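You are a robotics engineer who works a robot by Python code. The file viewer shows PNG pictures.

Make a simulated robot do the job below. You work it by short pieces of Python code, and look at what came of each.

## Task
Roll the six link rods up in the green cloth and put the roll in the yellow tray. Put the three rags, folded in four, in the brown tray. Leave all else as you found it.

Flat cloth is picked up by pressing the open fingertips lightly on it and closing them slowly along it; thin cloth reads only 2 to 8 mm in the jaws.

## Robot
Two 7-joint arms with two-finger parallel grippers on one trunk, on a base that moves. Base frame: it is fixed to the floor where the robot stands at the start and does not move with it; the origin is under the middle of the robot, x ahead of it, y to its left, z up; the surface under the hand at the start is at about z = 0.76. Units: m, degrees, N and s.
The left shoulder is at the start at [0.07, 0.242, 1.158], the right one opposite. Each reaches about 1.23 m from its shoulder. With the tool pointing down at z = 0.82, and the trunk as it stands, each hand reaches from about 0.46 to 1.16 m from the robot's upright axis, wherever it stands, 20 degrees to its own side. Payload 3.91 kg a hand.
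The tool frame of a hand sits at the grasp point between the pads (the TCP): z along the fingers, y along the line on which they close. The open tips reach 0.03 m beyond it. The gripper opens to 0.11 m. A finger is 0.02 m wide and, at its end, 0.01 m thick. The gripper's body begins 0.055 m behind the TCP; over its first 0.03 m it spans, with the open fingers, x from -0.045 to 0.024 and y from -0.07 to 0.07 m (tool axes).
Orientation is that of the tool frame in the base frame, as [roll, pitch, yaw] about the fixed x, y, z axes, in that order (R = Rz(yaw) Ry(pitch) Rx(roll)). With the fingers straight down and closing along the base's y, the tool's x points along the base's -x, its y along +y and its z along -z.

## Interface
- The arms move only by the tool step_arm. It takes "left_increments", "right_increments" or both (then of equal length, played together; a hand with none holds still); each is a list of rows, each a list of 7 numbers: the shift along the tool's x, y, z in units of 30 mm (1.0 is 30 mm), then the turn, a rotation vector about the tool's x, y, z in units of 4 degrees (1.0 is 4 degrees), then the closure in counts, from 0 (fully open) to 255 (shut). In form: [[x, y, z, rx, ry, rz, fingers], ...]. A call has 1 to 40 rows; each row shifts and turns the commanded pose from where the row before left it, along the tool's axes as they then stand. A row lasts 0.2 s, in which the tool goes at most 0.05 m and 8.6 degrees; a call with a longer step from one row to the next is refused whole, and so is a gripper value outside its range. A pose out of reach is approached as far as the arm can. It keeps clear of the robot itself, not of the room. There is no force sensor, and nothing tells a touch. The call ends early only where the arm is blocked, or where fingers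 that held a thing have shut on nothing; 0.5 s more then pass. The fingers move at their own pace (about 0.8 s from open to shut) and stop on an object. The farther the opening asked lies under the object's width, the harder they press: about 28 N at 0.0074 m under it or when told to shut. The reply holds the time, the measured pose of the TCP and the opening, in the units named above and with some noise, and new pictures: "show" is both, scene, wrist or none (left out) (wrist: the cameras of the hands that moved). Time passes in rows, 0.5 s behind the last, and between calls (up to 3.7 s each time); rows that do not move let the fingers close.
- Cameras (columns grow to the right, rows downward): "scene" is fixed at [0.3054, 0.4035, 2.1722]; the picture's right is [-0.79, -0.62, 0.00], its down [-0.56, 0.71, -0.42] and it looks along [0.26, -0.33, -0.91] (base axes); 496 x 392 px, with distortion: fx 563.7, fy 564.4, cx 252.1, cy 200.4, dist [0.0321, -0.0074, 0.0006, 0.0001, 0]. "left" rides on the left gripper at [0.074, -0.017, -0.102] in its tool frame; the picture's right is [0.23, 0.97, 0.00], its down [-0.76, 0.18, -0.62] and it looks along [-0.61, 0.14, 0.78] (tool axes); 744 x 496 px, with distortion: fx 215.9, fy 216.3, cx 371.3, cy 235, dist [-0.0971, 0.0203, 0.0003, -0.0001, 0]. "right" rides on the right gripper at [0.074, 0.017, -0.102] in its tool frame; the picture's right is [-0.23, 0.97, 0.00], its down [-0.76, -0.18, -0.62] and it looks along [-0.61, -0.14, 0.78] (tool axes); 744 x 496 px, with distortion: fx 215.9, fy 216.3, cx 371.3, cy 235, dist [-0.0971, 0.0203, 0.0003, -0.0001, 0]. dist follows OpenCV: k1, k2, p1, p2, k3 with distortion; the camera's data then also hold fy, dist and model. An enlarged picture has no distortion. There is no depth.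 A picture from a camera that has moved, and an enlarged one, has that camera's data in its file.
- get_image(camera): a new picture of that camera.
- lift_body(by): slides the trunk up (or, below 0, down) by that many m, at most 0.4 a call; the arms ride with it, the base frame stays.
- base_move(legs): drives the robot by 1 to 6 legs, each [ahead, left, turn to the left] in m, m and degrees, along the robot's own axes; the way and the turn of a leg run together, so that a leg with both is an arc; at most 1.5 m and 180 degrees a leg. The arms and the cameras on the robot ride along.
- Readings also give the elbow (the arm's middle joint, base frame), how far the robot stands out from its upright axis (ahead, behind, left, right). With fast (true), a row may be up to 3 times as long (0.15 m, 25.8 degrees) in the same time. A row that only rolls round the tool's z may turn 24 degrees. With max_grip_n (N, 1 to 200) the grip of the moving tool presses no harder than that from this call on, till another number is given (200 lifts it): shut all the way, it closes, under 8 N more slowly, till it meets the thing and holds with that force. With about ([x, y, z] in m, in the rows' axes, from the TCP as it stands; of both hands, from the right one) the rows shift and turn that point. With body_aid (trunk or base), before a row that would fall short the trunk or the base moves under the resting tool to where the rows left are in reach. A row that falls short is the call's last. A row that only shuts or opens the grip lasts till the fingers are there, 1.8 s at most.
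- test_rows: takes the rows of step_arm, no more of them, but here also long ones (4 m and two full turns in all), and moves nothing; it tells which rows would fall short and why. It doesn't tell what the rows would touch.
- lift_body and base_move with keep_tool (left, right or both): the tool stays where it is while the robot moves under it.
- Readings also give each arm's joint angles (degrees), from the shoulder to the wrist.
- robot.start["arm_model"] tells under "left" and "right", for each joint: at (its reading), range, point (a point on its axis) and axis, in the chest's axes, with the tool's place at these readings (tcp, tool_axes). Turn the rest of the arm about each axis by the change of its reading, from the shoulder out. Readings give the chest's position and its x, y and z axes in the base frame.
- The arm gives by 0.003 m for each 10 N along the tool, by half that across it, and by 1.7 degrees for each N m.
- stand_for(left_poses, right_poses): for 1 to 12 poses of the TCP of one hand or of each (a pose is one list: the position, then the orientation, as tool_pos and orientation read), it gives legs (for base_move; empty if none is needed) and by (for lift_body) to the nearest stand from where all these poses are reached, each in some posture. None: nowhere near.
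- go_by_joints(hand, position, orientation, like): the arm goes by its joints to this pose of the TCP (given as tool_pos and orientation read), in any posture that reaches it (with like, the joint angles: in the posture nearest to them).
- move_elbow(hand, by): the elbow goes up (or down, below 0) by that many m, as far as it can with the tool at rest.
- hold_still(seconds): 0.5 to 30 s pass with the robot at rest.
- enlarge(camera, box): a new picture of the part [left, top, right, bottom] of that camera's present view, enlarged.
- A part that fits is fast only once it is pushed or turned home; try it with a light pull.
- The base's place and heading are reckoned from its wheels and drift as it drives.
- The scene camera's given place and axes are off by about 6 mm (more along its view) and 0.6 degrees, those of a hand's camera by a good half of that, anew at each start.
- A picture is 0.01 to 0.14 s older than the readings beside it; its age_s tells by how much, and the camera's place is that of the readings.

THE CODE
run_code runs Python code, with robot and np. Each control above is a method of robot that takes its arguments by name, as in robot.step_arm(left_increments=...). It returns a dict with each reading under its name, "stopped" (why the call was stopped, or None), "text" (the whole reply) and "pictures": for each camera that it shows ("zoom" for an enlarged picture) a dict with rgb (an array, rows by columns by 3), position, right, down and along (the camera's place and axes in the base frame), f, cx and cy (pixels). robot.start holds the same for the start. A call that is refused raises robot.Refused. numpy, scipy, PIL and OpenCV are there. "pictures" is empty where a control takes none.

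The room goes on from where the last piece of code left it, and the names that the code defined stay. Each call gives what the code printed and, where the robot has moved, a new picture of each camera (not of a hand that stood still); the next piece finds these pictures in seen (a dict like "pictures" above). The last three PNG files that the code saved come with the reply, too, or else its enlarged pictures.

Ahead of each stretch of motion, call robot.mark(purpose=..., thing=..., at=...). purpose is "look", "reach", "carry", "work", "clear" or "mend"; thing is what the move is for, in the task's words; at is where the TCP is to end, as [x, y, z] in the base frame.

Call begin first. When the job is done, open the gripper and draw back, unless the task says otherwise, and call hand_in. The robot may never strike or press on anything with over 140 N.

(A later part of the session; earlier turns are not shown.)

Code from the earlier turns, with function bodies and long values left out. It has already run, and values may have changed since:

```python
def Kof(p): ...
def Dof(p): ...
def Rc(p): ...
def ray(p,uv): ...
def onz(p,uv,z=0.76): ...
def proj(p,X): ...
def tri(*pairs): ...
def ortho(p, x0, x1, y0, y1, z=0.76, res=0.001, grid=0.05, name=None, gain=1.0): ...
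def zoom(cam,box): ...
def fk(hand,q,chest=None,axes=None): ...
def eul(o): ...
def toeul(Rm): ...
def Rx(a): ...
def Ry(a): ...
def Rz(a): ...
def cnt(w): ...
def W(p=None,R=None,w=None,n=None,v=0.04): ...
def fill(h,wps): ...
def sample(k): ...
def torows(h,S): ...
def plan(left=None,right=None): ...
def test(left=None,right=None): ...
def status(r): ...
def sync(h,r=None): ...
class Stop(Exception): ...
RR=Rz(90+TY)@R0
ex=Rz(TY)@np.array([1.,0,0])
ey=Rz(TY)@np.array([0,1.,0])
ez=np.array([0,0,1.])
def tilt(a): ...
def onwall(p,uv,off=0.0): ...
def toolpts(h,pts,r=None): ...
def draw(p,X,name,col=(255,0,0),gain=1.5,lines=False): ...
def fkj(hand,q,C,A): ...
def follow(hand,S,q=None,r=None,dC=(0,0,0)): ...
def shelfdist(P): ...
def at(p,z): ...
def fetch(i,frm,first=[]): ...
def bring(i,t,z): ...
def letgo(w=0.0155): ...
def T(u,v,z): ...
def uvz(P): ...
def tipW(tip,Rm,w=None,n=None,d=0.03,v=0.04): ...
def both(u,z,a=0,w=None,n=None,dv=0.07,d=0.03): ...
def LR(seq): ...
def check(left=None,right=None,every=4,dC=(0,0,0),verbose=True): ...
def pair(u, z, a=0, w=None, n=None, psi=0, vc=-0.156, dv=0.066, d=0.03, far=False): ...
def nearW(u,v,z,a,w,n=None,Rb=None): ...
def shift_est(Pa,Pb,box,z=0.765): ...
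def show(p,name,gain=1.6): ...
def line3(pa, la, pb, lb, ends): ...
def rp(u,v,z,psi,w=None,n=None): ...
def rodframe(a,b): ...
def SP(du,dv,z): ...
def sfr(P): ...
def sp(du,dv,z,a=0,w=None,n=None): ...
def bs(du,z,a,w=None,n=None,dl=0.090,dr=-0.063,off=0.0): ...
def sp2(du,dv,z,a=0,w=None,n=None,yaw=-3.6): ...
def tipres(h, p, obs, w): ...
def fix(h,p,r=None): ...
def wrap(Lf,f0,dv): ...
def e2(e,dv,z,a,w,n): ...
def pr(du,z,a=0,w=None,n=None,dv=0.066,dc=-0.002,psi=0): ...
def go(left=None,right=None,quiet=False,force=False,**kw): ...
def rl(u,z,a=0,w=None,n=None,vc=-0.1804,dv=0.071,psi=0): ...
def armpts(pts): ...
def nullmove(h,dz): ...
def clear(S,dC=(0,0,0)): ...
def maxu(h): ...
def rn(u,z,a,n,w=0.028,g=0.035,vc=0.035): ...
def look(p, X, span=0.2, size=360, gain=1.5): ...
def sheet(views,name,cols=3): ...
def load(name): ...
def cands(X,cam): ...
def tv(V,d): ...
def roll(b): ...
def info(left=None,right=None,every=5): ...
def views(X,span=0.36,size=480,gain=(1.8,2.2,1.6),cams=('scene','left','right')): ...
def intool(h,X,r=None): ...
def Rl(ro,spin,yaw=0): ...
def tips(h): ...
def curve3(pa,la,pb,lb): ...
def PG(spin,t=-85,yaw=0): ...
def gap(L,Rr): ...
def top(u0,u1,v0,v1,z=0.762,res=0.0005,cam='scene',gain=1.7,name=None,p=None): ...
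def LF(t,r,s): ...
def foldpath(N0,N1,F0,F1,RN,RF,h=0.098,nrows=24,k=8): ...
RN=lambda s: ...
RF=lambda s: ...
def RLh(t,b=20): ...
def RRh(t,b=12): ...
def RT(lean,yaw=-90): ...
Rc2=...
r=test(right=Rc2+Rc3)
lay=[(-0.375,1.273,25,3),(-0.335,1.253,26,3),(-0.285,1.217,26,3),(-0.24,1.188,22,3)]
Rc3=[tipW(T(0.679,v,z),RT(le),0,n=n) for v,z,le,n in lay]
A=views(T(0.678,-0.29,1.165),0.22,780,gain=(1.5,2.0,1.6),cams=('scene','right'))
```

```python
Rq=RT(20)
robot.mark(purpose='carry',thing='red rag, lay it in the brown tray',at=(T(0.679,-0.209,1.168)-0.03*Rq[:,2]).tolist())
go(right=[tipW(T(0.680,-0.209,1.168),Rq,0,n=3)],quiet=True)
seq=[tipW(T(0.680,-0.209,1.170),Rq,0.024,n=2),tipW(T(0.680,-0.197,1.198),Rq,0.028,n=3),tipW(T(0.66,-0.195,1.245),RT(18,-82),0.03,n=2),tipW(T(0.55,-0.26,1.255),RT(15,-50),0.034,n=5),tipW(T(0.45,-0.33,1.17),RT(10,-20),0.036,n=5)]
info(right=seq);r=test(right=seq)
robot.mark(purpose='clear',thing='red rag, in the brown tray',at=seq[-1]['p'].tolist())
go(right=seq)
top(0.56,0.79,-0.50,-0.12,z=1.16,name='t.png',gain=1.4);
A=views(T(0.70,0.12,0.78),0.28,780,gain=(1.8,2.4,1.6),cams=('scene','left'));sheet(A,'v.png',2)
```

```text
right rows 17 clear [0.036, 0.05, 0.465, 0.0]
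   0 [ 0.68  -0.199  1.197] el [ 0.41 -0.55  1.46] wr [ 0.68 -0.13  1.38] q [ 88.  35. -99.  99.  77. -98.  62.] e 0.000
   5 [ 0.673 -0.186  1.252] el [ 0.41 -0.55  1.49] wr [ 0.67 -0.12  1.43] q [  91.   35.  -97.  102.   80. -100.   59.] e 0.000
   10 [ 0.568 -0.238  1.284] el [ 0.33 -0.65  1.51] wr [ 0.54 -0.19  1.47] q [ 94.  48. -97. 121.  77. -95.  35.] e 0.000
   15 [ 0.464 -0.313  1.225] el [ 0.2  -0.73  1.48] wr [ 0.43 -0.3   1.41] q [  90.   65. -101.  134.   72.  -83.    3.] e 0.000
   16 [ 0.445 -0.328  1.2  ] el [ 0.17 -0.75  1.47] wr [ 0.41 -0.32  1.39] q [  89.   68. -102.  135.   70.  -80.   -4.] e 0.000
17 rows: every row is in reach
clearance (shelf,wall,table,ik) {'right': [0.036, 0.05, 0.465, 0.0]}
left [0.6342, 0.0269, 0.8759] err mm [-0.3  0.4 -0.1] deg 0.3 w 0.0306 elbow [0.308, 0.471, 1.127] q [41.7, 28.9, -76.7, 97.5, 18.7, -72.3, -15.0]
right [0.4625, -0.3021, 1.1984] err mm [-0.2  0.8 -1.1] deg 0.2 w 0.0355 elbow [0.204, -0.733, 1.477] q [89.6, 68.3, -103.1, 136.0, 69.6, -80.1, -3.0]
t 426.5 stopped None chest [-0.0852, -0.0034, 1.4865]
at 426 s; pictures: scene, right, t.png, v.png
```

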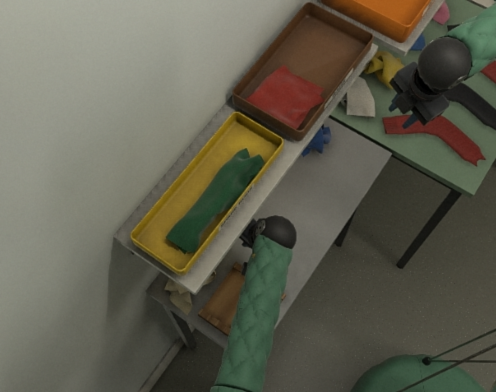

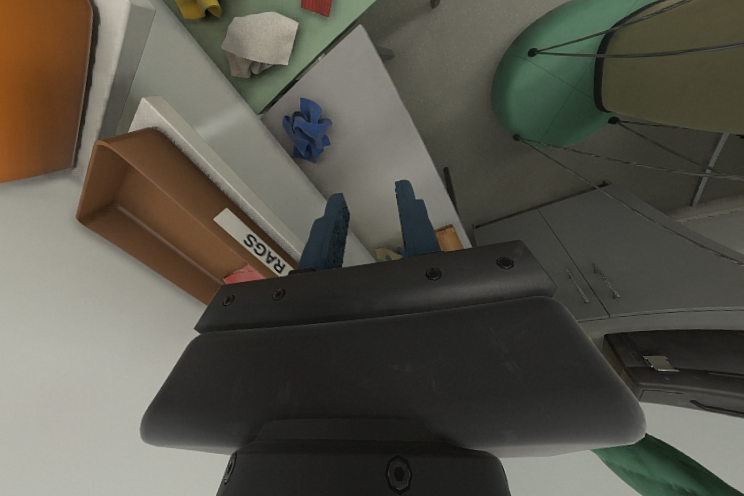

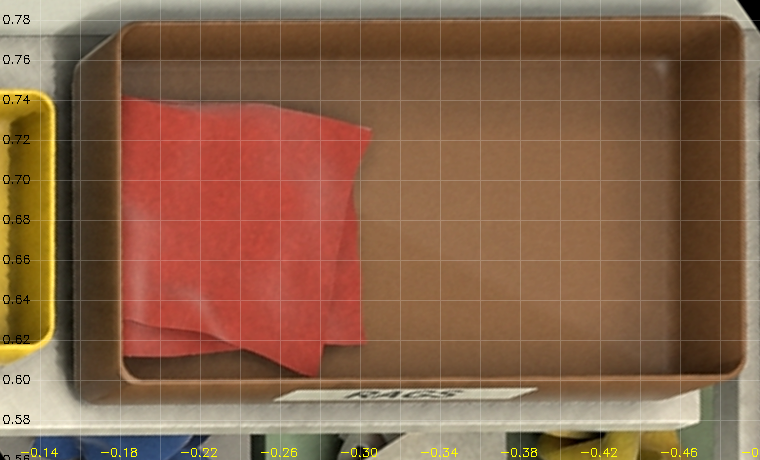

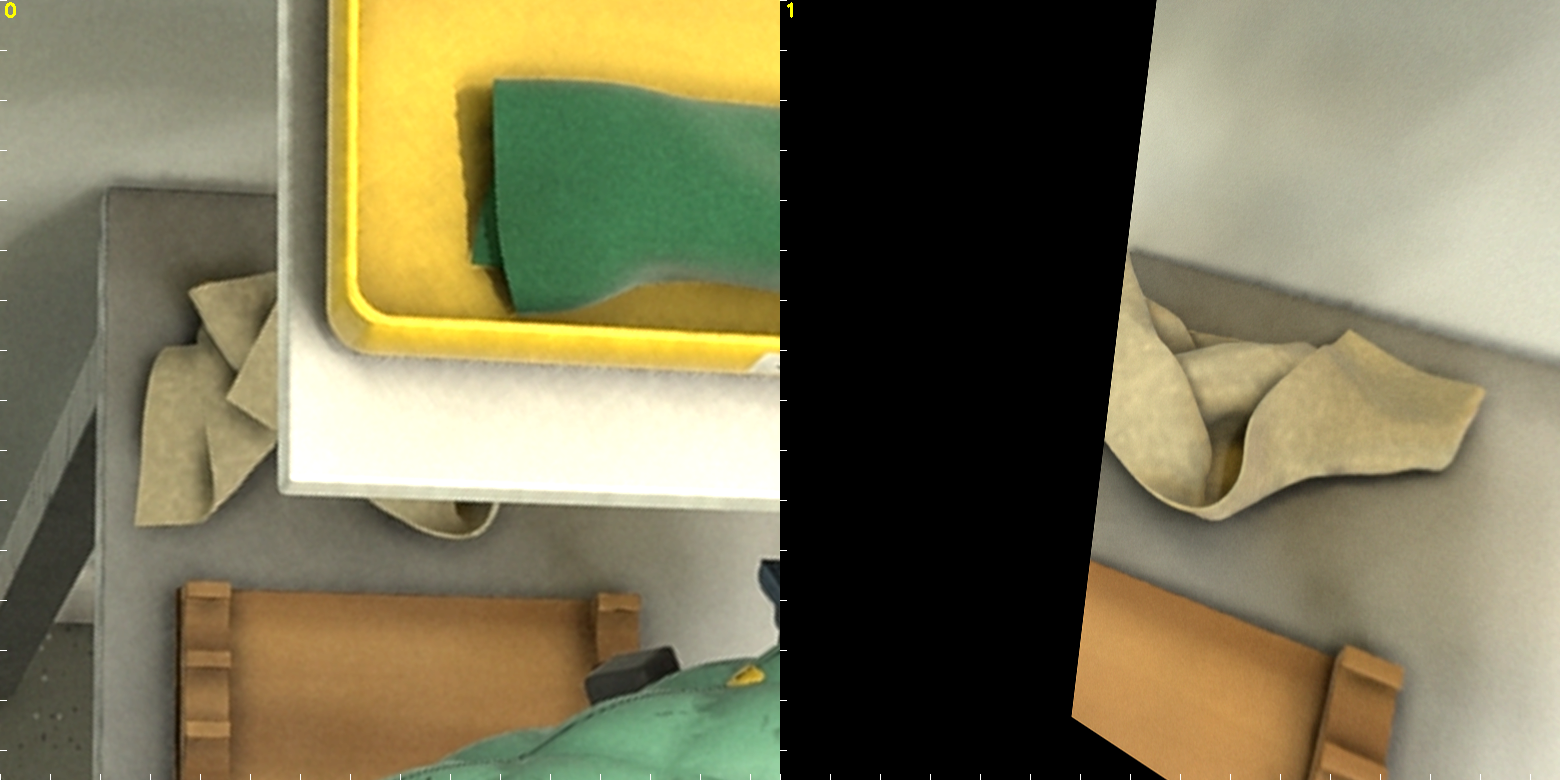

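```python
Xb=np.array([0.70,0.19,0.79])
for c in ('left','right'):
    try: print(cands(Xb,c))
    except Exception as e: print(e)
```

```text
[('000_left', [0.56, 0.42, 1.05]), ('001_left', [0.56, 0.42, 1.05]), ('016_left', [0.56, 0.42, 1.05]), ('020_left', [0.57, 0.42, 1.05]), ('026_left', [0.57, 0.42, 1.05]), ('030_left', [0.57, 0.42, 1.05]), ('038_left', [0.57, 0.42, 1.05]), ('045_left', [0.57, 0.42, 1.05]), ('053_left', [0.57, 0.42, 1.05]), ('066_left', [0.57, 0.42, 1.05]), ('231_left', [0.59, -0.06, 0.92]), ('234_left', [0.59, -0.06, 0.92]), ('297_left', [0.57, -0.09, 0.95]), ('299_left', [0.57, -0.09, 0.95]), ('306_left', [0.63, -0.08, 0.89]), ('311_left', [0.63, -0.09, 0.88]), ('313_left', [0.63, -0.09, 0.88]), ('318_left', [0.41, -0.1, 0.87]), ('324_left', [0.41, -0.09, 0.93]), ('356_left', [0.65, 0.18, 1.35]), ('360_left', [0.6, 0.18, 1.3]), ('364_left', [0.65, 0.18, 1.29]), ('369_left', [0.61, 0.19, 1.38]), ('373_left', [0.61, 0.19, 1.38])]
[('000_right', [0.46, -0.09, 1.04]), ('001_right', [0.46, -0.09, 1.04]), ('016_right', [0.46, -0.09, 1.04]), ('018_right', [0.47, 0.04, 0.94]), ('020_right', [0.47, 0.04, 0.94]), ('026_right', [0.47, 0.04, 0.91]), ('324_right', [0.42, -0.27, 0.93]), ('345_right', [0.45, -0.33, 1.29]), ('346_right', [0.45, -0.33, 1.29]), ('356_right', [0.65, -0.11, 1.35]), ('360_right', [0.6, -0.11, 1.3]), ('364_right', [0.65, -0.11, 1.29]), ('369_right', [0.61, -0.12, 1.38]), ('373_right', [0.61, -0.12, 1.38]), ('388_right', [0.37, -0.34, 1.28]), ('390_right', [0.37, -0.34, 1.28]), ('395_right', [0.37, -0.34, 1.28]), ('401_right', [0.37, -0.34, 1.28]), ('407_right', [0.37, -0.34, 1.28]), ('413_right', [0.37, -0.34, 1.28]), ('421_right', [0.37, -0.34, 1.28]), ('423_right', [0.37, -0.35, 1.28]), ('429_right', [0.37, -0.34, 1.28]), ('431_right',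 [0.37, -0.34, 1.28]), ('433_right', [0.37, -0.34, 1.28]), ('435_right', [0.37, -0.34, 1.28]), ('463_right', [0.48, -0.19, 1.12]), ('465_right', [0.48, -0.19, 1.12]), ('470_right', [0.48, -0.19, 1.12]), ('492_right', [0.25, -0.3, 0.8]), ('498_right', [0.25, -0.3, 0.8]), ('500_right', [0.25, -0.3, 0.8]), ('505_right', [0.25, -0.3, 0.8]), ('508_right', [0.25, -0.3, 0.8]), ('516_right', [0.34, -0.5, 0.91]), ('518_right', [0.34, -0.5, 0.91]), ('521_right', [0.34, -0.5, 0.91]), ('524_right', [0.34, -0.5, 0.91]), ('530_right', [0.5, -0.3, 0.95]), ('532_right', [0.5, -0.3, 0.95]), ('547_right', [0.37, -0.4, 1.01]), ('549_right', [0.37, -0.4, 1.01]), ('556_right', [0.63, -0.4, 0.86]), ('558_right', [0.63, -0.4, 0.86]), ('565_right', [0.63, -0.4, 0.86]), ('568_right', [0.63, -0.4, 0.86]), ('602_right', [0.32, -0.37, 0.82]), ('608_right', [0.32, -0.37, 0.82]), ('610_right', [0.32, -0.37, 0.82]), ('614_right', [0.32, -0.37, 0.82]), ('623_right', [0.29, -0.41, 0.75]), ('625_right', [0.29, -0.41, 0.75]), ('630_right', [0.29, -0.41, 0.75]), ('633_right', [0.29, -0.41, 0.75]), ('639_right', [0.33, -0.39, 0.75]), ('645_right', [0.33, -0.39, 0.75]), ('647_right', [0.33, -0.39, 0.75]), ('656_right', [0.27, -0.38, 0.91]), ('658_right', [0.27, -0.38, 0.91]), ('679_right', [0.27, -0.32, 0.75]), ('681_right', [0.27, -0.32, 0.75]), ('684_right', [0.32, -0.32, 0.75]), ('691_right', [0.37, -0.41, 1.12]), ('693_right', [0.38, -0.41, 1.12]), ('718_right', [0.39, -0.39, 1.3])]
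at 426 s; pictures: none, as the robot has not moved
```

```python
Xb=T(0.70,0.15,0.785)
Vb=views(Xb,0.16,520,gain=(2.2,2.4,1.6),cams=('scene',))+[look(load(n),Xb,0.16,520,2.4) for n in ('066_left','026_right','020_right','313_left','558_right')]
sheet(Vb,'v.png')
```

```text
at 426 s; pictures: v.png
```

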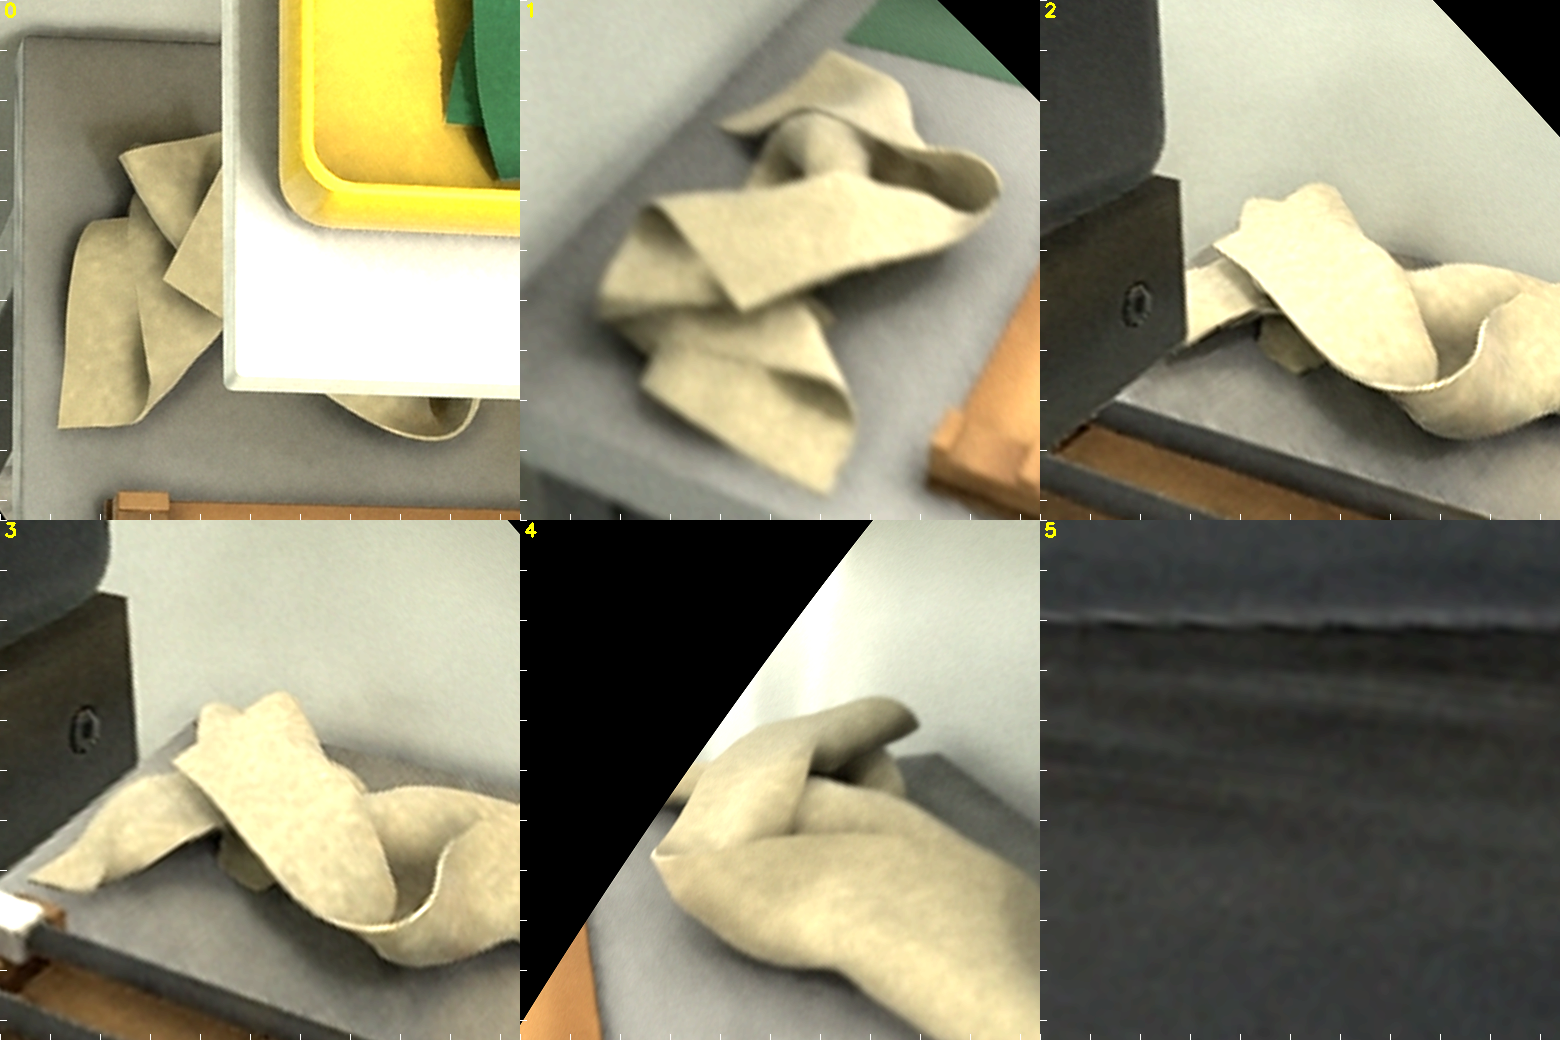

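```python
P={}
for nm,d in dict(top={0:(163,282),1:(224,310),2:(172,245),3:(174,242)},fl={0:(58,428),1:(308,492),3:(30,360)},fl2={0:(135,423),1:(333,420),3:(97,370)},flb={0:(83,222),1:(121,385)},topb={1:(140,200),2:(280,185),3:(280,172)},tip={0:(118,157),1:(80,310),2:(208,200),3:(208,185)}).items():
    X,e=tv(Vb,d);P[nm]=X;print(nm,uvz(X).round(4),e)
print('edge toward the loop')
for X,e in curve3(Vb[3],[(174,242),(200,272),(225,303),(260,345),(300,385)],Vb[1],[(224,310),(270,295),(330,272),(400,245),(450,220),(478,190)]): print(uvz(X).round(3),e)
```

```text
top [0.6948 0.1787 0.7869] [3.8, 3.3, 0.6, 1.1]
fl [0.6541 0.2074 0.7588] [3.5, 3.0, 1.0]
fl2 [0.6563 0.1836 0.7624] [4.2, 4.2, 1.2]
flb [0.7153 0.2043 0.7726] [2.4, 2.4]
topb [0.7353 0.159  0.7984] [3.4, 2.3, 1.1]
tip [0.7365 0.1914 0.7837] [5.7, 2.2, 2.2, 2.9]
edge toward the loop
[0.682 0.169 0.796] 0.0
[0.643 0.138 0.816] 0.0
[0.646 0.133 0.807] 0.0006
[0.648 0.123 0.798] 0.0021
[0.651 0.112 0.788] 0.003
at 426 s; pictures: none, as the robot has not moved
```

```python
Rb=Rl(80,-90,20);print(np.round([[a@ex,a@ey,a[2]] for a in Rb.T],2))
Ct=T(0.695,0.178,0.787)
pre=Ct-Rb[:,2]*0.05+ez*0.003
L=[tipW(T(0.645,0.11,0.875),Rz(5)@LF(-16,-32,-32),0.03,n=6),tipW(T(0.66,0.215,0.855),Rl(62,-70,15),0.028,n=7),tipW(pre,Rb,0.026,n=5)]
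Rr=[tipW(T(0.40,-0.35,1.09),roll(25)@Rz(-10)@RR,0.036,n=6),tipW(T(0.38,-0.35,1.0),roll(55)@RR,0.036,n=7),tipW(T(0.38,-0.33,0.965),roll(74)@RR,0.036,n=5)]
info(left=L,right=Rr,every=4);r=test(left=L,right=Rr)
```

```text
[[-0.94 -0.34 -0.  ]
 [-0.06  0.16 -0.98]
 [ 0.34 -0.93 -0.17]]
left rows 19 clear [0.018, 0.066, 0.137, 0.0]
   0 [0.635 0.016 0.883] el [0.32 0.48 1.13] wr [0.55 0.04 1.05] q [ 40.  32. -73.  98.  24. -68. -14.] e 0.000
   4 [0.636 0.107 0.899] el [0.26 0.56 1.15] wr [0.58 0.19 1.06] q [ 34.  42. -62.  99.  51. -51. -11.] e 0.000
   8 [0.642 0.18  0.894] el [0.22 0.6  1.15] wr [0.6  0.31 1.03] q [ 28.  47. -54.  94.  83. -44. -15.] e 0.000
   12 [0.651 0.235 0.875] el [0.18 0.6  1.13] wr [0.61 0.39 0.97] q [ 21.  45. -44.  84. 110. -46. -17.] e 0.000
   16 [0.661 0.25  0.836] el [0.16 0.55 1.08] wr [0.61 0.42 0.89] q [ 16.  39. -35.  73. 127. -51. -19.] e 0.000
   18 [0.668 0.252 0.804] el [0.16 0.51 1.05] wr [0.6  0.43 0.84] q [ 16.  34. -32.  65. 134. -55. -21.] e 0.000
right rows 19 clear [0.09, 0.269, 0.297, 0.0]
   0 [ 0.436 -0.336  1.185] el [ 0.15 -0.76  1.47] wr [ 0.41 -0.34  1.37] q [  88.   70. -103.  135.   72.  -75.   -8.] e 0.000
   4 [ 0.405 -0.359  1.13 ] el [ 0.07 -0.78  1.45] wr [ 0.4  -0.43  1.31] q [  82.   78. -105.  130.   87.  -57.  -32.] e 0.000
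   8 [ 0.389 -0.369  1.077] el [ 0.05 -0.78  1.44] wr [ 0.39 -0.48  1.23] q [  76.   81. -107.  125.  104.  -44.  -59.] e 0.000
   12 [ 0.381 -0.374  1.028] el [ 0.05 -0.78  1.42] wr [ 0.38 -0.52  1.15] q [  67.   80. -106.  117.  131.  -39.  -93.] e 0.000
   16 [ 0.38  -0.368  0.989] el [ 0.07 -0.77  1.38] wr [ 0.38 -0.54  1.07] q [  56.   76. -102.  109.  157.  -44. -121.] e 0.000
   18 [ 0.38  -0.359  0.973] el [ 0.06 -0.76  1.34] wr [ 0.38 -0.54  1.03] q [  42.   73.  -88.  106.  161.  -50. -126.] e 0.000
19 rows: every row is in reach
at 426 s; pictures: scene
```

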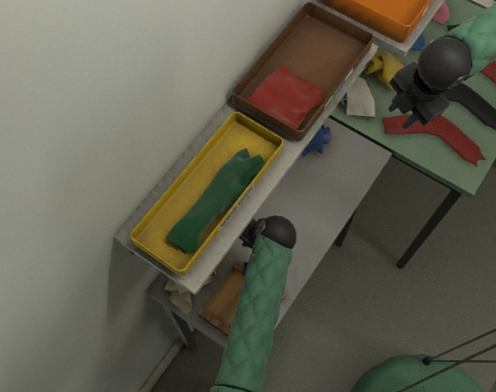

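```python
L=[tipW(T(0.64,0.105,0.845),Rz(5)@LF(-18,-32,-32),0.03,n=6),tipW(T(0.66,0.215,0.83),Rl(62,-70,15),0.028,n=7),tipW(pre,Rb,0.026,n=5)]
robot.mark(purpose='reach',thing='beige rag, raised corner',at=L[-1]['p'].tolist())
go(left=L,right=Rr)
A=views(Ct,0.11,780,gain=(2.4,2.6,1.6),cams=('scene','left'));sheet(A,'v.png',2)
```

```text
clearance (shelf,wall,table,ik) {'left': [0.041, 0.07, 0.127, 0.0], 'right': [0.09, 0.269, 0.297, 0.0]}
left [0.6506, 0.2897, 0.8047] err mm [-2.3  0.8  0.8] deg 0.3 w 0.0275 elbow [0.124, 0.532, 1.056] q [15.1, 34.5, -32.4, 67.2, 134.6, -53.6, -20.6]
right [0.3983, -0.3368, 0.9728] err mm [-1.1  0.3 -0.5] deg 0.4 w 0.0355 elbow [0.103, -0.752, 1.357] q [45.7, 73.7, -93.0, 106.0, 163.6, -49.0, -127.8]
t 430.8 stopped None chest [-0.0877, -0.0022, 1.488]
at 431 s; pictures: scene, right, left, v.png
```

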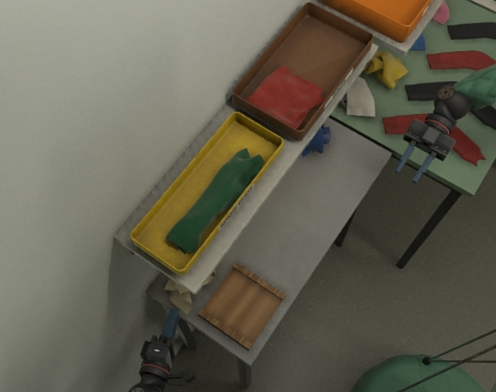

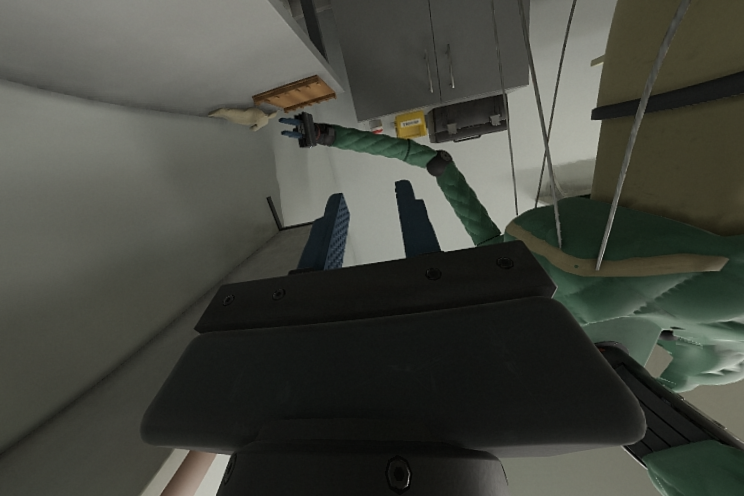

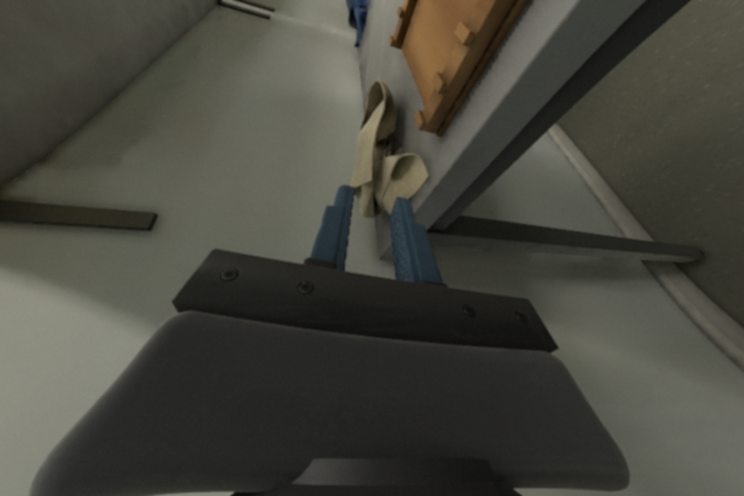

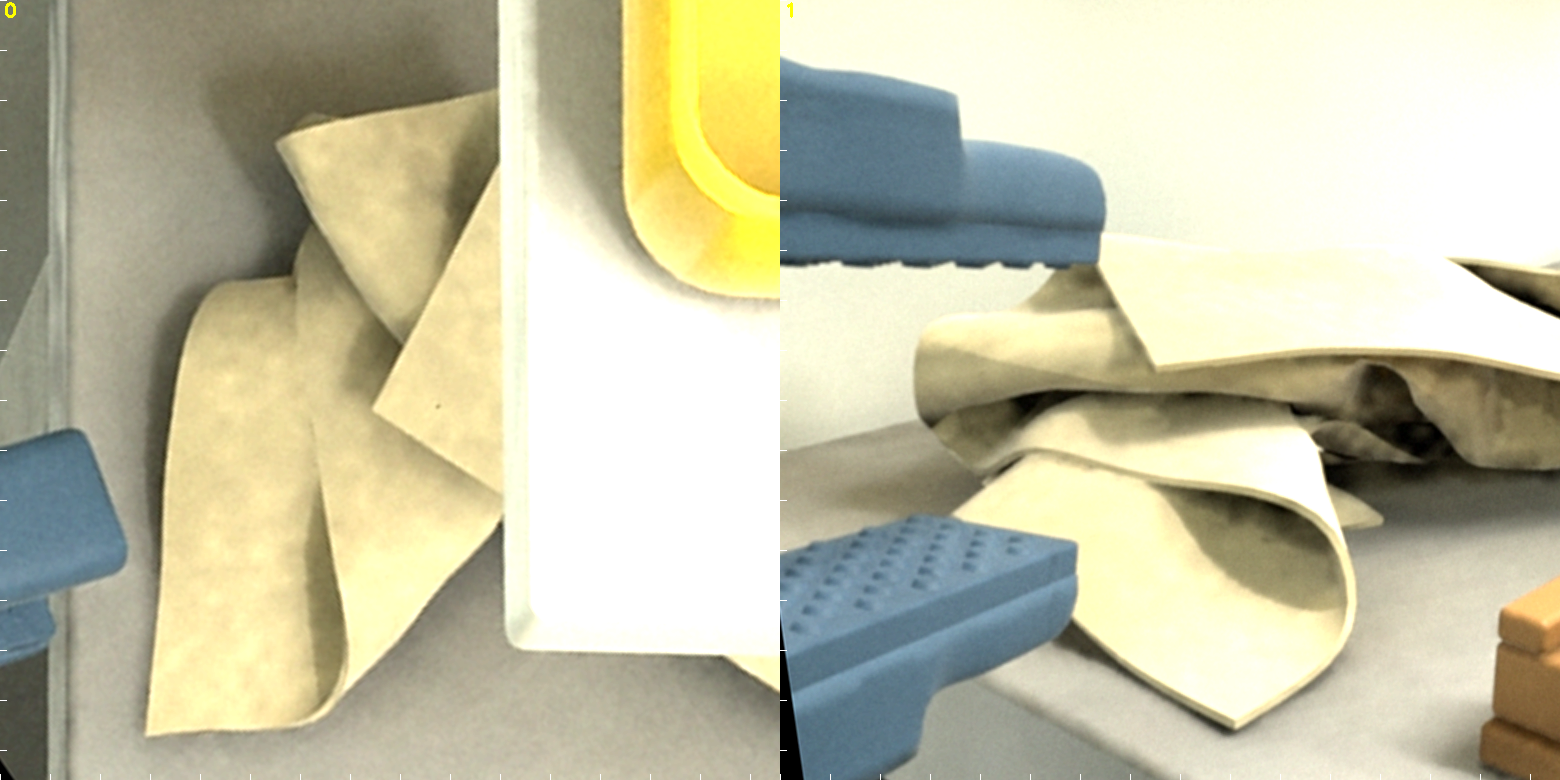

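```python
Ct,e=tv(A,{0:(372,411),1:(377,371)});print('corner',uvz(Ct).round(4),e,intool('left',Ct).round(4))
X,e=tv(A,{0:(146,737),1:(457,727)});print('fl',uvz(X).round(4),e)
print('lower layer edge')
for X,e in curve3(A[0],[(300,350),(313,430),(322,490),(335,570),(345,650)],A[1],[(215,468),(245,450),(300,460),(360,475),(440,487),(510,497),(555,530),(572,580)]): print(uvz(X).round(4),e,intool('left',X).round(4))
print('top edges')
for X,e in curve3(A[0],[(400,345),(440,270),(480,195)],A[1],[(377,371),(345,315),(318,265),(300,235)]): print(uvz(X).round(4),e,intool('left',X).round(4))
for X,e in curve3(A[0],[(410,436),(450,462),(495,490)],A[1],[(377,371),(470,358),(560,352),(650,355)]): print(uvz(X).round(4),e,intool('left',X).round(4))
```

```text
corner [0.6918 0.182  0.791 ] [1.3, 1.3] [0.0002 0.0004 0.0767]
fl [0.6505 0.2106 0.764 ] [2.0, 2.0]
lower layer edge
[0.7028 0.1895 0.7777] 0.0 [-0.0128  0.014   0.0759]
[0.6912 0.1876 0.7776] 0.0 [-0.0012  0.0145  0.0737]
[0.6823 0.1864 0.7783] 0.0 [0.0076 0.0141 0.0717]
[0.6705 0.1847 0.7793] 0.0 [0.0192 0.0136 0.0691]
[0.6605 0.1823 0.773 ] 0.0 [0.0295 0.0201 0.0689]
top edges
[0.7004 0.1772 0.7914] 0.0 [-0.0063 -0.0013  0.0841]
[0.7106 0.1721 0.7951] 0.0 [-0.014  -0.0064  0.0916]
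[0.7206 0.167  0.7991] 0.0 [-0.0217 -0.0118  0.0991]
[0.6871 0.1759 0.7921] 0.0 [ 0.0067 -0.0014  0.0806]
[0.6834 0.1703 0.7925] 0.0 [ 0.0121 -0.0025  0.0845]
[0.6796 0.1639 0.7925] 0.0 [ 0.0179 -0.0033  0.0891]
at 431 s; pictures: none, as the robot has not moved
```

```python
Rb=Rl(83,-90,17);dh=Rb[:,2]*np.array([1,1,0]);dh/=np.linalg.norm(dh)
t1=at(Ct-dh*0.012,0.7962);t2=at(Ct+dh*0.022,0.7962);t3=at(t2,0.792)
L=[tipW(t1,Rb,0.016,n=3),tipW(t2,Rb,0.016,n=4),tipW(t3,Rb,0,n=3),tipW(t3,Rb,0,n=2)]
bd=t2-0.085*Rb[:,2]+np.array([x*Rb[:,0]+0.07*Rb[:,1] for x in(-0.045,0.024)]);print([uvz(b).round(3) for b in bd])
robot.mark(purpose='reach',thing='beige rag, raised corner',at=L[-1]['p'].tolist())
go(left=L,max_grip_n=25)
A=views(Ct,0.11,780,gain=(2.4,2.4,1.6),cams=('scene','left'));sheet(A,'v.png',2)
```

```text
[array([0.714, 0.263, 0.737]), array([0.648, 0.243, 0.737])]
clearance (shelf,wall,table,ik) {'left': [0.251, 0.057, 0.112, 0.0]}
left [0.676, 0.2284, 0.7962] err mm [-1.8  0.7  0.5] deg 0.3 w 0.0017 elbow [0.161, 0.486, 1.042] q [19.0, 29.0, -34.3, 61.8, 134.0, -56.5, -22.6]
right [0.3987, -0.3367, 0.9727] err mm [-0.7  0.4 -0.6] deg 0.4 w 0.0355 elbow [0.103, -0.752, 1.357] q [45.7, 73.7, -93.0, 106.1, 163.6, -48.9, -127.8]
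t 433.3 stopped None chest [-0.087, -0.0026, 1.4882]
at 433 s; pictures: scene, left, v.png
```

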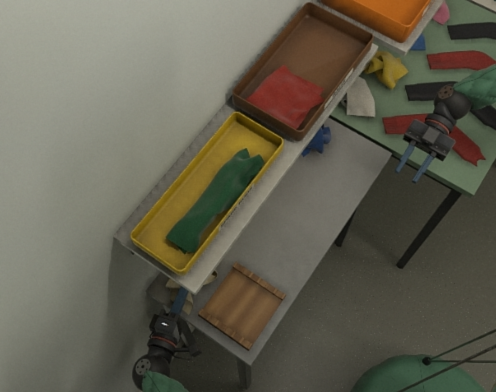

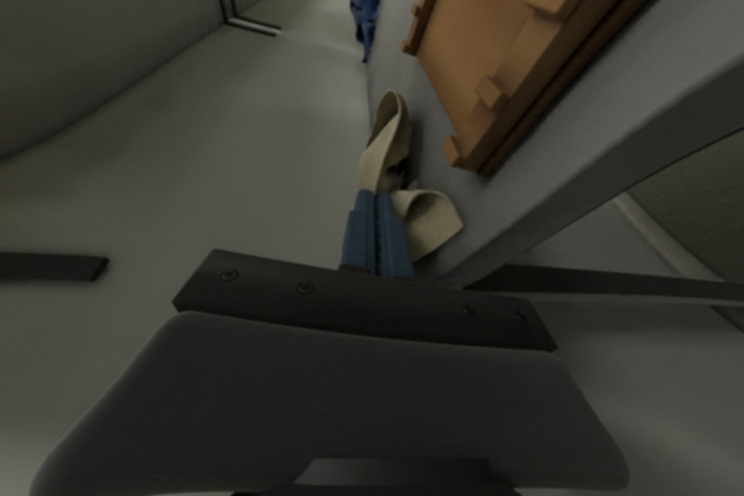

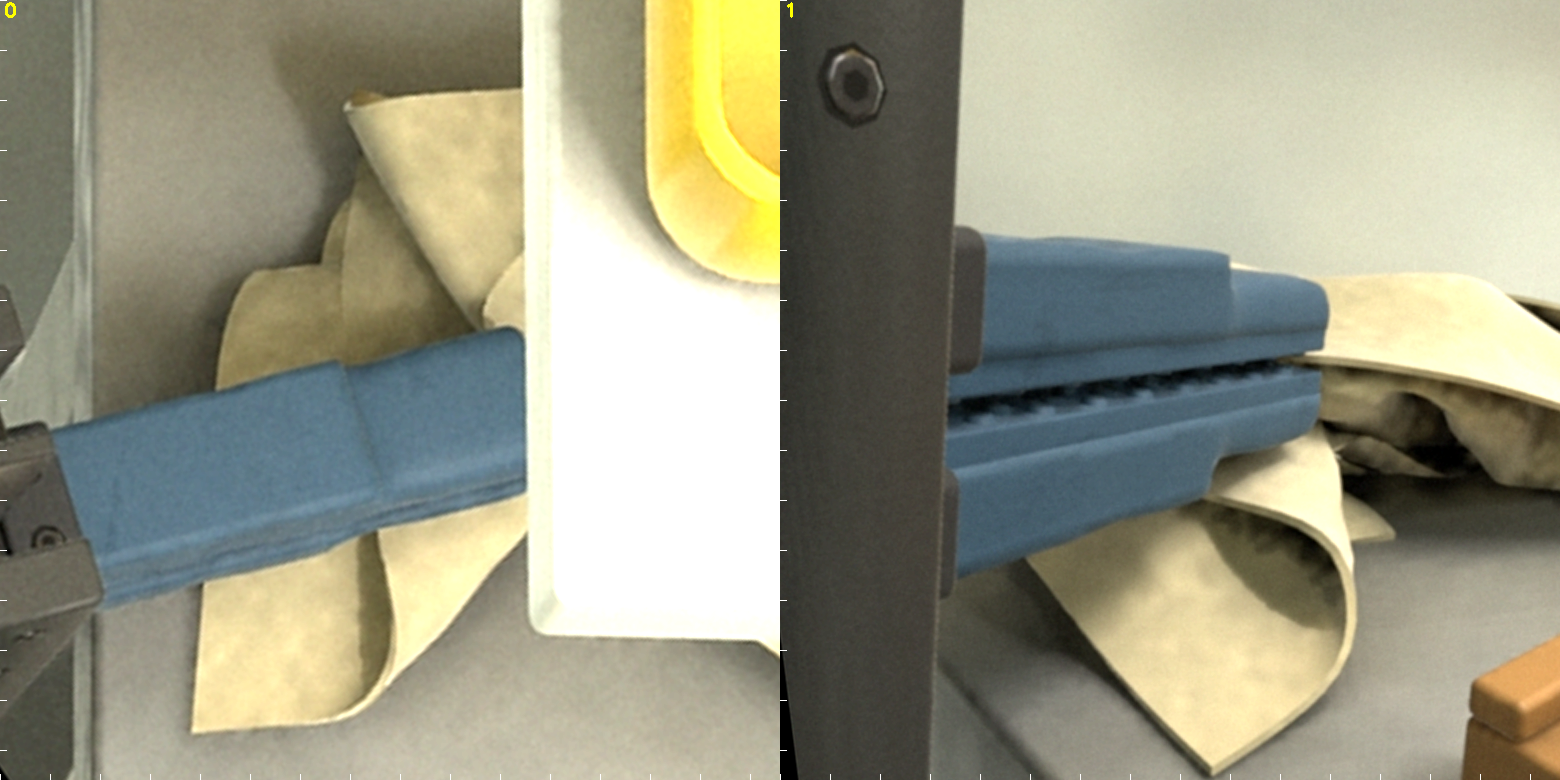

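```python
L=[tipW(T(0.693,0.185,0.85),Rl(80,-88,17),0,n=3),tipW(T(0.675,0.26,0.965),Rl(72,-75,14),0,n=4),tipW(T(0.61,0.31,1.08),Rl(55,-55,10),0,n=4),tipW(T(0.48,0.25,1.17),Rl(35,-32,6),0,n=5),tipW(T(0.40,0.06,1.19),Rl(20,-12,2),0,n=6),tipW(T(0.385,-0.11,1.18),Rl(14,0,0),0,n=8)]
info(left=L,every=4);r=test(left=L)
if 'every row is in reach' in r['text']:
    robot.mark(purpose='carry',thing='beige rag, lift it to hang',at=L[-1]['p'].tolist())
    go(left=L);robot.hold_still(seconds=1.0)
    V=views(T(0.385,-0.12,1.0),0.42,520); sheet(V,'v.png')
```

```text
left rows 30 clear [0.087, 0.058, 0.485, 0.0]
   0 [0.688 0.195 0.813] el [0.19 0.48 1.05] wr [0.63 0.37 0.84] q [ 19.  30. -35.  63. 133. -56. -21.] e 0.000
   4 [0.679 0.249 0.911] el [0.17 0.57 1.1 ] wr [0.63 0.43 0.96] q [ 19.  41. -35.  78. 129. -52. -16.] e 0.000
   8 [0.643 0.317 1.039] el [0.15 0.67 1.21] wr [0.61 0.48 1.12] q [ 21.  57. -36.  94. 121. -53. -14.] e 0.000
   12 [0.555 0.321 1.146] el [0.12 0.74 1.32] wr [0.54 0.46 1.27] q [ 23.  71. -37. 114. 108. -56. -12.] e 0.000
   16 [0.461 0.243 1.201] el [0.14 0.74 1.34] wr [0.45 0.34 1.36] q [ 30.  71. -41. 132.  89. -66.  -4.] e 0.000
   20 [0.405 0.101 1.217] el [0.27 0.63 1.24] wr [0.4  0.17 1.39] q [ 42.  52. -51. 140.  74. -87.   6.] e 0.000
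   24 [ 0.392 -0.005  1.218] el [0.36 0.51 1.21] wr [0.39 0.05 1.4 ] q [ 49.  36. -60. 137.  68. -97.   9.] e 0.000
   28 [ 0.386 -0.087  1.212] el [0.41 0.42 1.2 ] wr [ 0.39 -0.04  1.4 ] q [  52.   26.  -66.  132.   65. -100.    8.] e 0.000
   29 [ 0.385 -0.103  1.209] el [0.41 0.4  1.2 ] wr [ 0.39 -0.06  1.39] q [  53.   24.  -67.  131.   65. -101.    7.] e 0.000
30 rows: every row is in reach
clearance (shelf,wall,table,ik) {'left': [0.087, 0.058, 0.485, 0.0]}
left [0.3897, -0.081, 1.2101] err mm [-0.4  0.1  1. ] deg 0.1 w 0.0015 elbow [0.404, 0.437, 1.222] q [56.8, 24.9, -70.3, 131.7, 66.1, -98.4, 9.9]
right [0.3986, -0.3365, 0.9728] err mm [-0.8  0.6 -0.5] deg 0.4 w 0.0355 elbow [0.103, -0.752, 1.357] q [45.8, 73.8, -93.1, 106.4, 163.4, -48.5, -127.6]
t 439.9 stopped None chest [-0.0861, -0.0052, 1.4877]
at 441 s; pictures: scene, left, v.png
```

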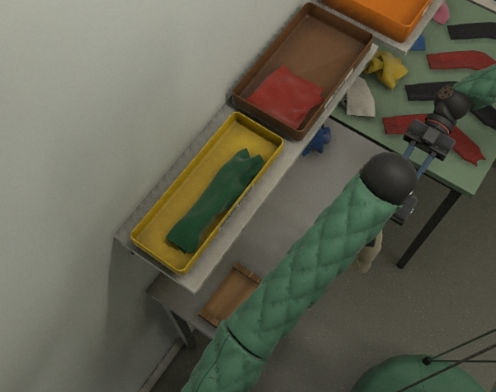

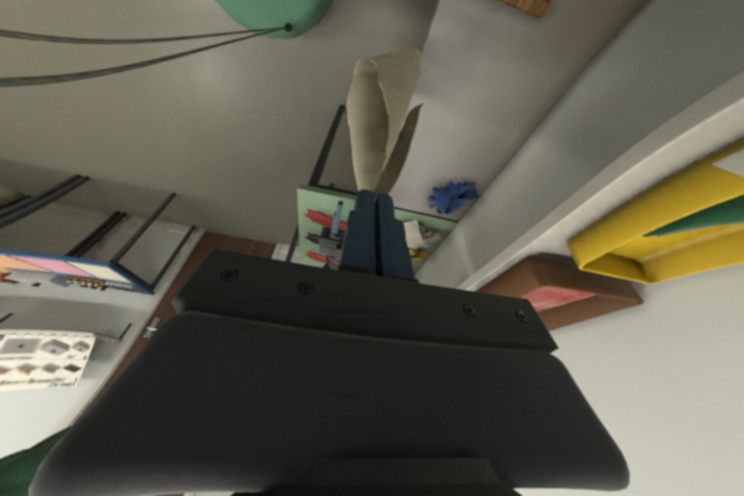

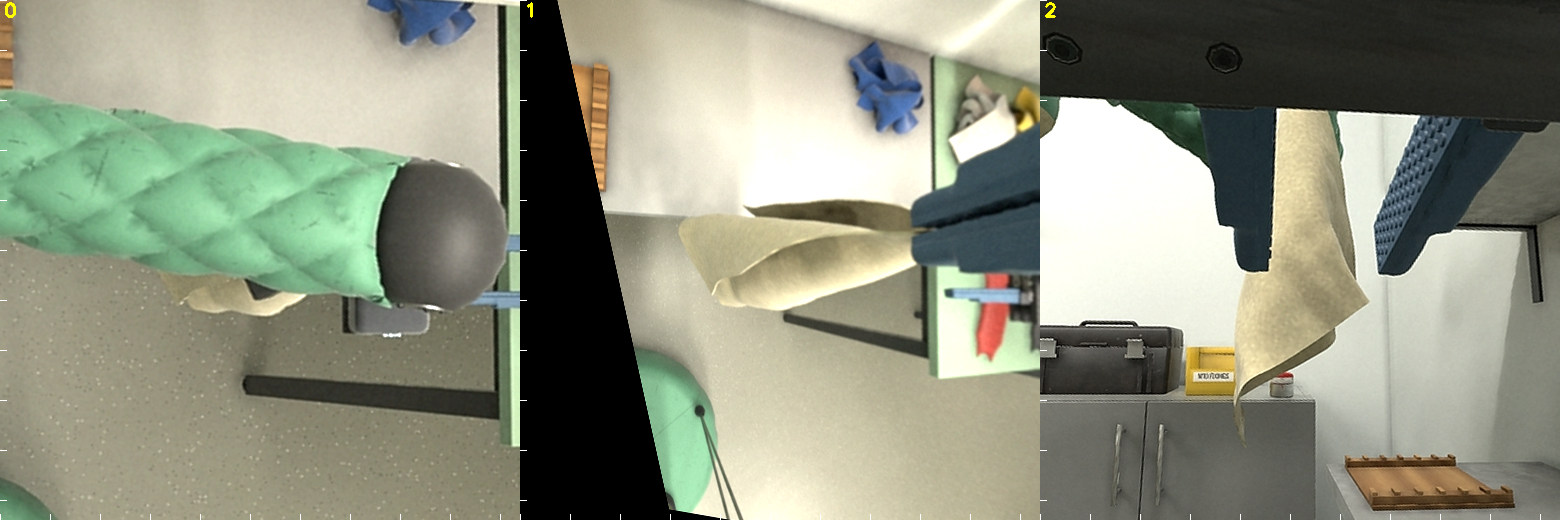

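```python
X,e=tv(V,{1:(224,207),2:(329,302)});print(uvz(X).round(3),e,np.linalg.norm(X-tips('left')))
A=views(T(0.40,-0.10,0.97),0.24,780,gain=(1.8,2.0,1.8),cams=('left','right'));sheet(A,'v.png',2)
```

```text
[ 0.439 -0.101  0.967] [6.0, 6.0] 0.2213347808271865
at 445 s; pictures: v.png
```

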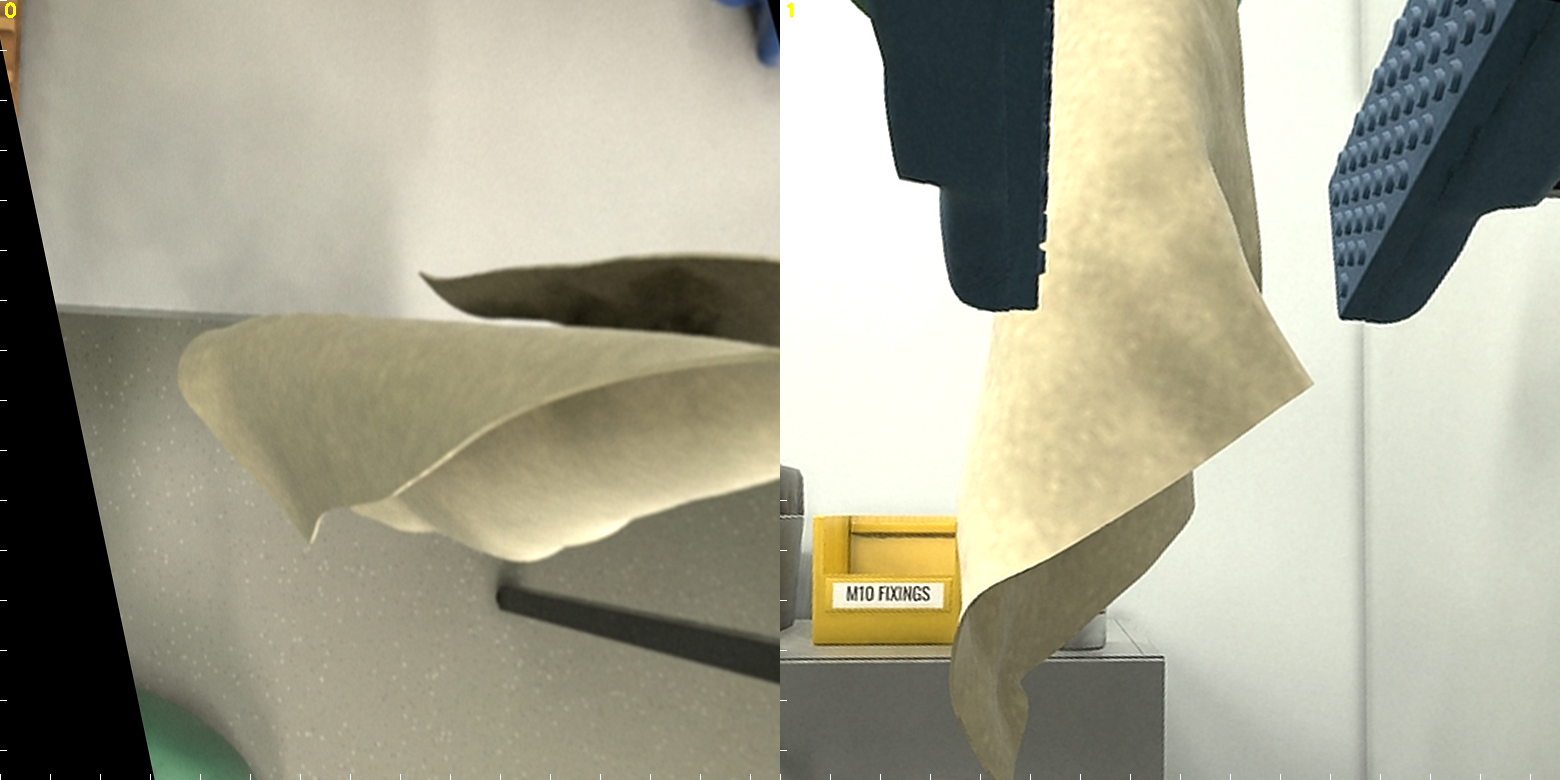

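```python
Cc,e=tv(A,{0:(418,272),1:(533,383)});print(uvz(Cc).round(4),e,uvz(tips('left')).round(4))
print('bottom edge')
for X,e in curve3(A[0],[(428,286),(445,302),(470,313),(520,320)],A[1],[(533,383),(415,465),(300,540),(220,580),(180,615)]): print(uvz(X).round(4),e)
print('side edge')
for X,e in curve3(A[0],[(440,278),(480,270),(560,262),(680,253)],A[1],[(533,383),(480,290),(440,190),(425,130),(415,0)]): print(uvz(X).round(4),e)
X,e=tv(A,{0:(310,542),1:(225,778)});print('other',uvz(X).round(3),e)
```

```text
[ 0.4399 -0.1098  0.9708] [2.7, 2.7] [ 0.3846 -0.1098  1.181 ]
bottom edge
[ 0.434  -0.1138  0.9659] 0.0
[ 0.4296 -0.1204  0.9631] 0.0001
[ 0.4268 -0.1295  0.9616] 0.0
[ 0.4253 -0.1471  0.9615] 0.0
side edge
[ 0.4125 -0.0794  1.0785] 0.0
[ 0.4109 -0.0818  1.0955] 0.0
[ 0.4107 -0.0969  1.0973] 0.0024
[ 0.4116 -0.1267  1.0873] 0.0077
other [ 0.35  -0.1    0.855] [0.9, 0.9]
at 445 s; pictures: none, as the robot has not moved
```

```python
Rg=Rz(25)@roll(80)@RR;zt=Rg[:,2]
Cp=T(0.385,-0.164,0.971)
L=[tipW(T(0.395,-0.11,1.18),Rl(6,100,0),0,n=14)]
Rr=[tipW(Cp+ez*0.012-zt*0.075,Rg,0.036,n=14)]
info(left=L,right=Rr,every=13);r=test(left=L,right=Rr)
robot.mark(purpose='reach',thing='beige rag, second corner',at=Rr[-1]['p'].tolist())
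go(left=L,right=Rr);robot.hold_still(seconds=0.8)
A=views(T(0.39,-0.15,0.98),0.2,520,gain=(1.8,2.0,1.8));sheet(A,'v.png')
```

```text
left rows 14 clear [0.108, 0.239, 0.499, 0.0]
   0 [ 0.386 -0.103  1.209] el [0.43 0.41 1.23] wr [ 0.39 -0.06  1.39] q [ 57.  26. -71. 130.  67. -97.   2.] e 0.000
   13 [ 0.395 -0.107  1.21 ] el [0.48 0.4  1.32] wr [ 0.4  -0.09  1.4 ] q [ 70.  25. -82. 128.  73. -94. -86.] e 0.000
right rows 14 clear [0.07, 0.222, 0.155, 0.0]
   0 [ 0.383 -0.352  0.975] el [ 0.08 -0.76  1.35] wr [ 0.39 -0.53  1.03] q [  47.   72.  -93.  105.  162.  -50. -126.] e 0.000
   13 [ 0.429 -0.258  1.001] el [ 0.19 -0.7   1.3 ] wr [ 0.51 -0.43  1.03] q [  55.   59.  -95.   99.  155.  -68. -119.] e 0.000
14 rows: every row is in reach
clearance (shelf,wall,table,ik) {'left': [0.108, 0.239, 0.499, 0.0], 'right': [0.07, 0.222, 0.155, 0.0]}
left [0.4002, -0.0851, 1.2103] err mm [-0.1 -0.5  0.5] deg 0.5 w 0.0015 elbow [0.455, 0.428, 1.32] q [70.2, 24.0, -82.1, 128.4, 73.8, -94.9, -84.9]
right [0.4422, -0.2338, 1.0002] err mm [-0.2 -0.4 -1. ] deg 0.1 w 0.0355 elbow [0.201, -0.691, 1.286] q [48.4, 59.6, -86.7, 100.2, 150.5, -68.7, -115.8]
t 448.9 stopped None chest [-0.0843, -0.0044, 1.487]
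at 450 s; pictures: scene, right, left, v.png
```

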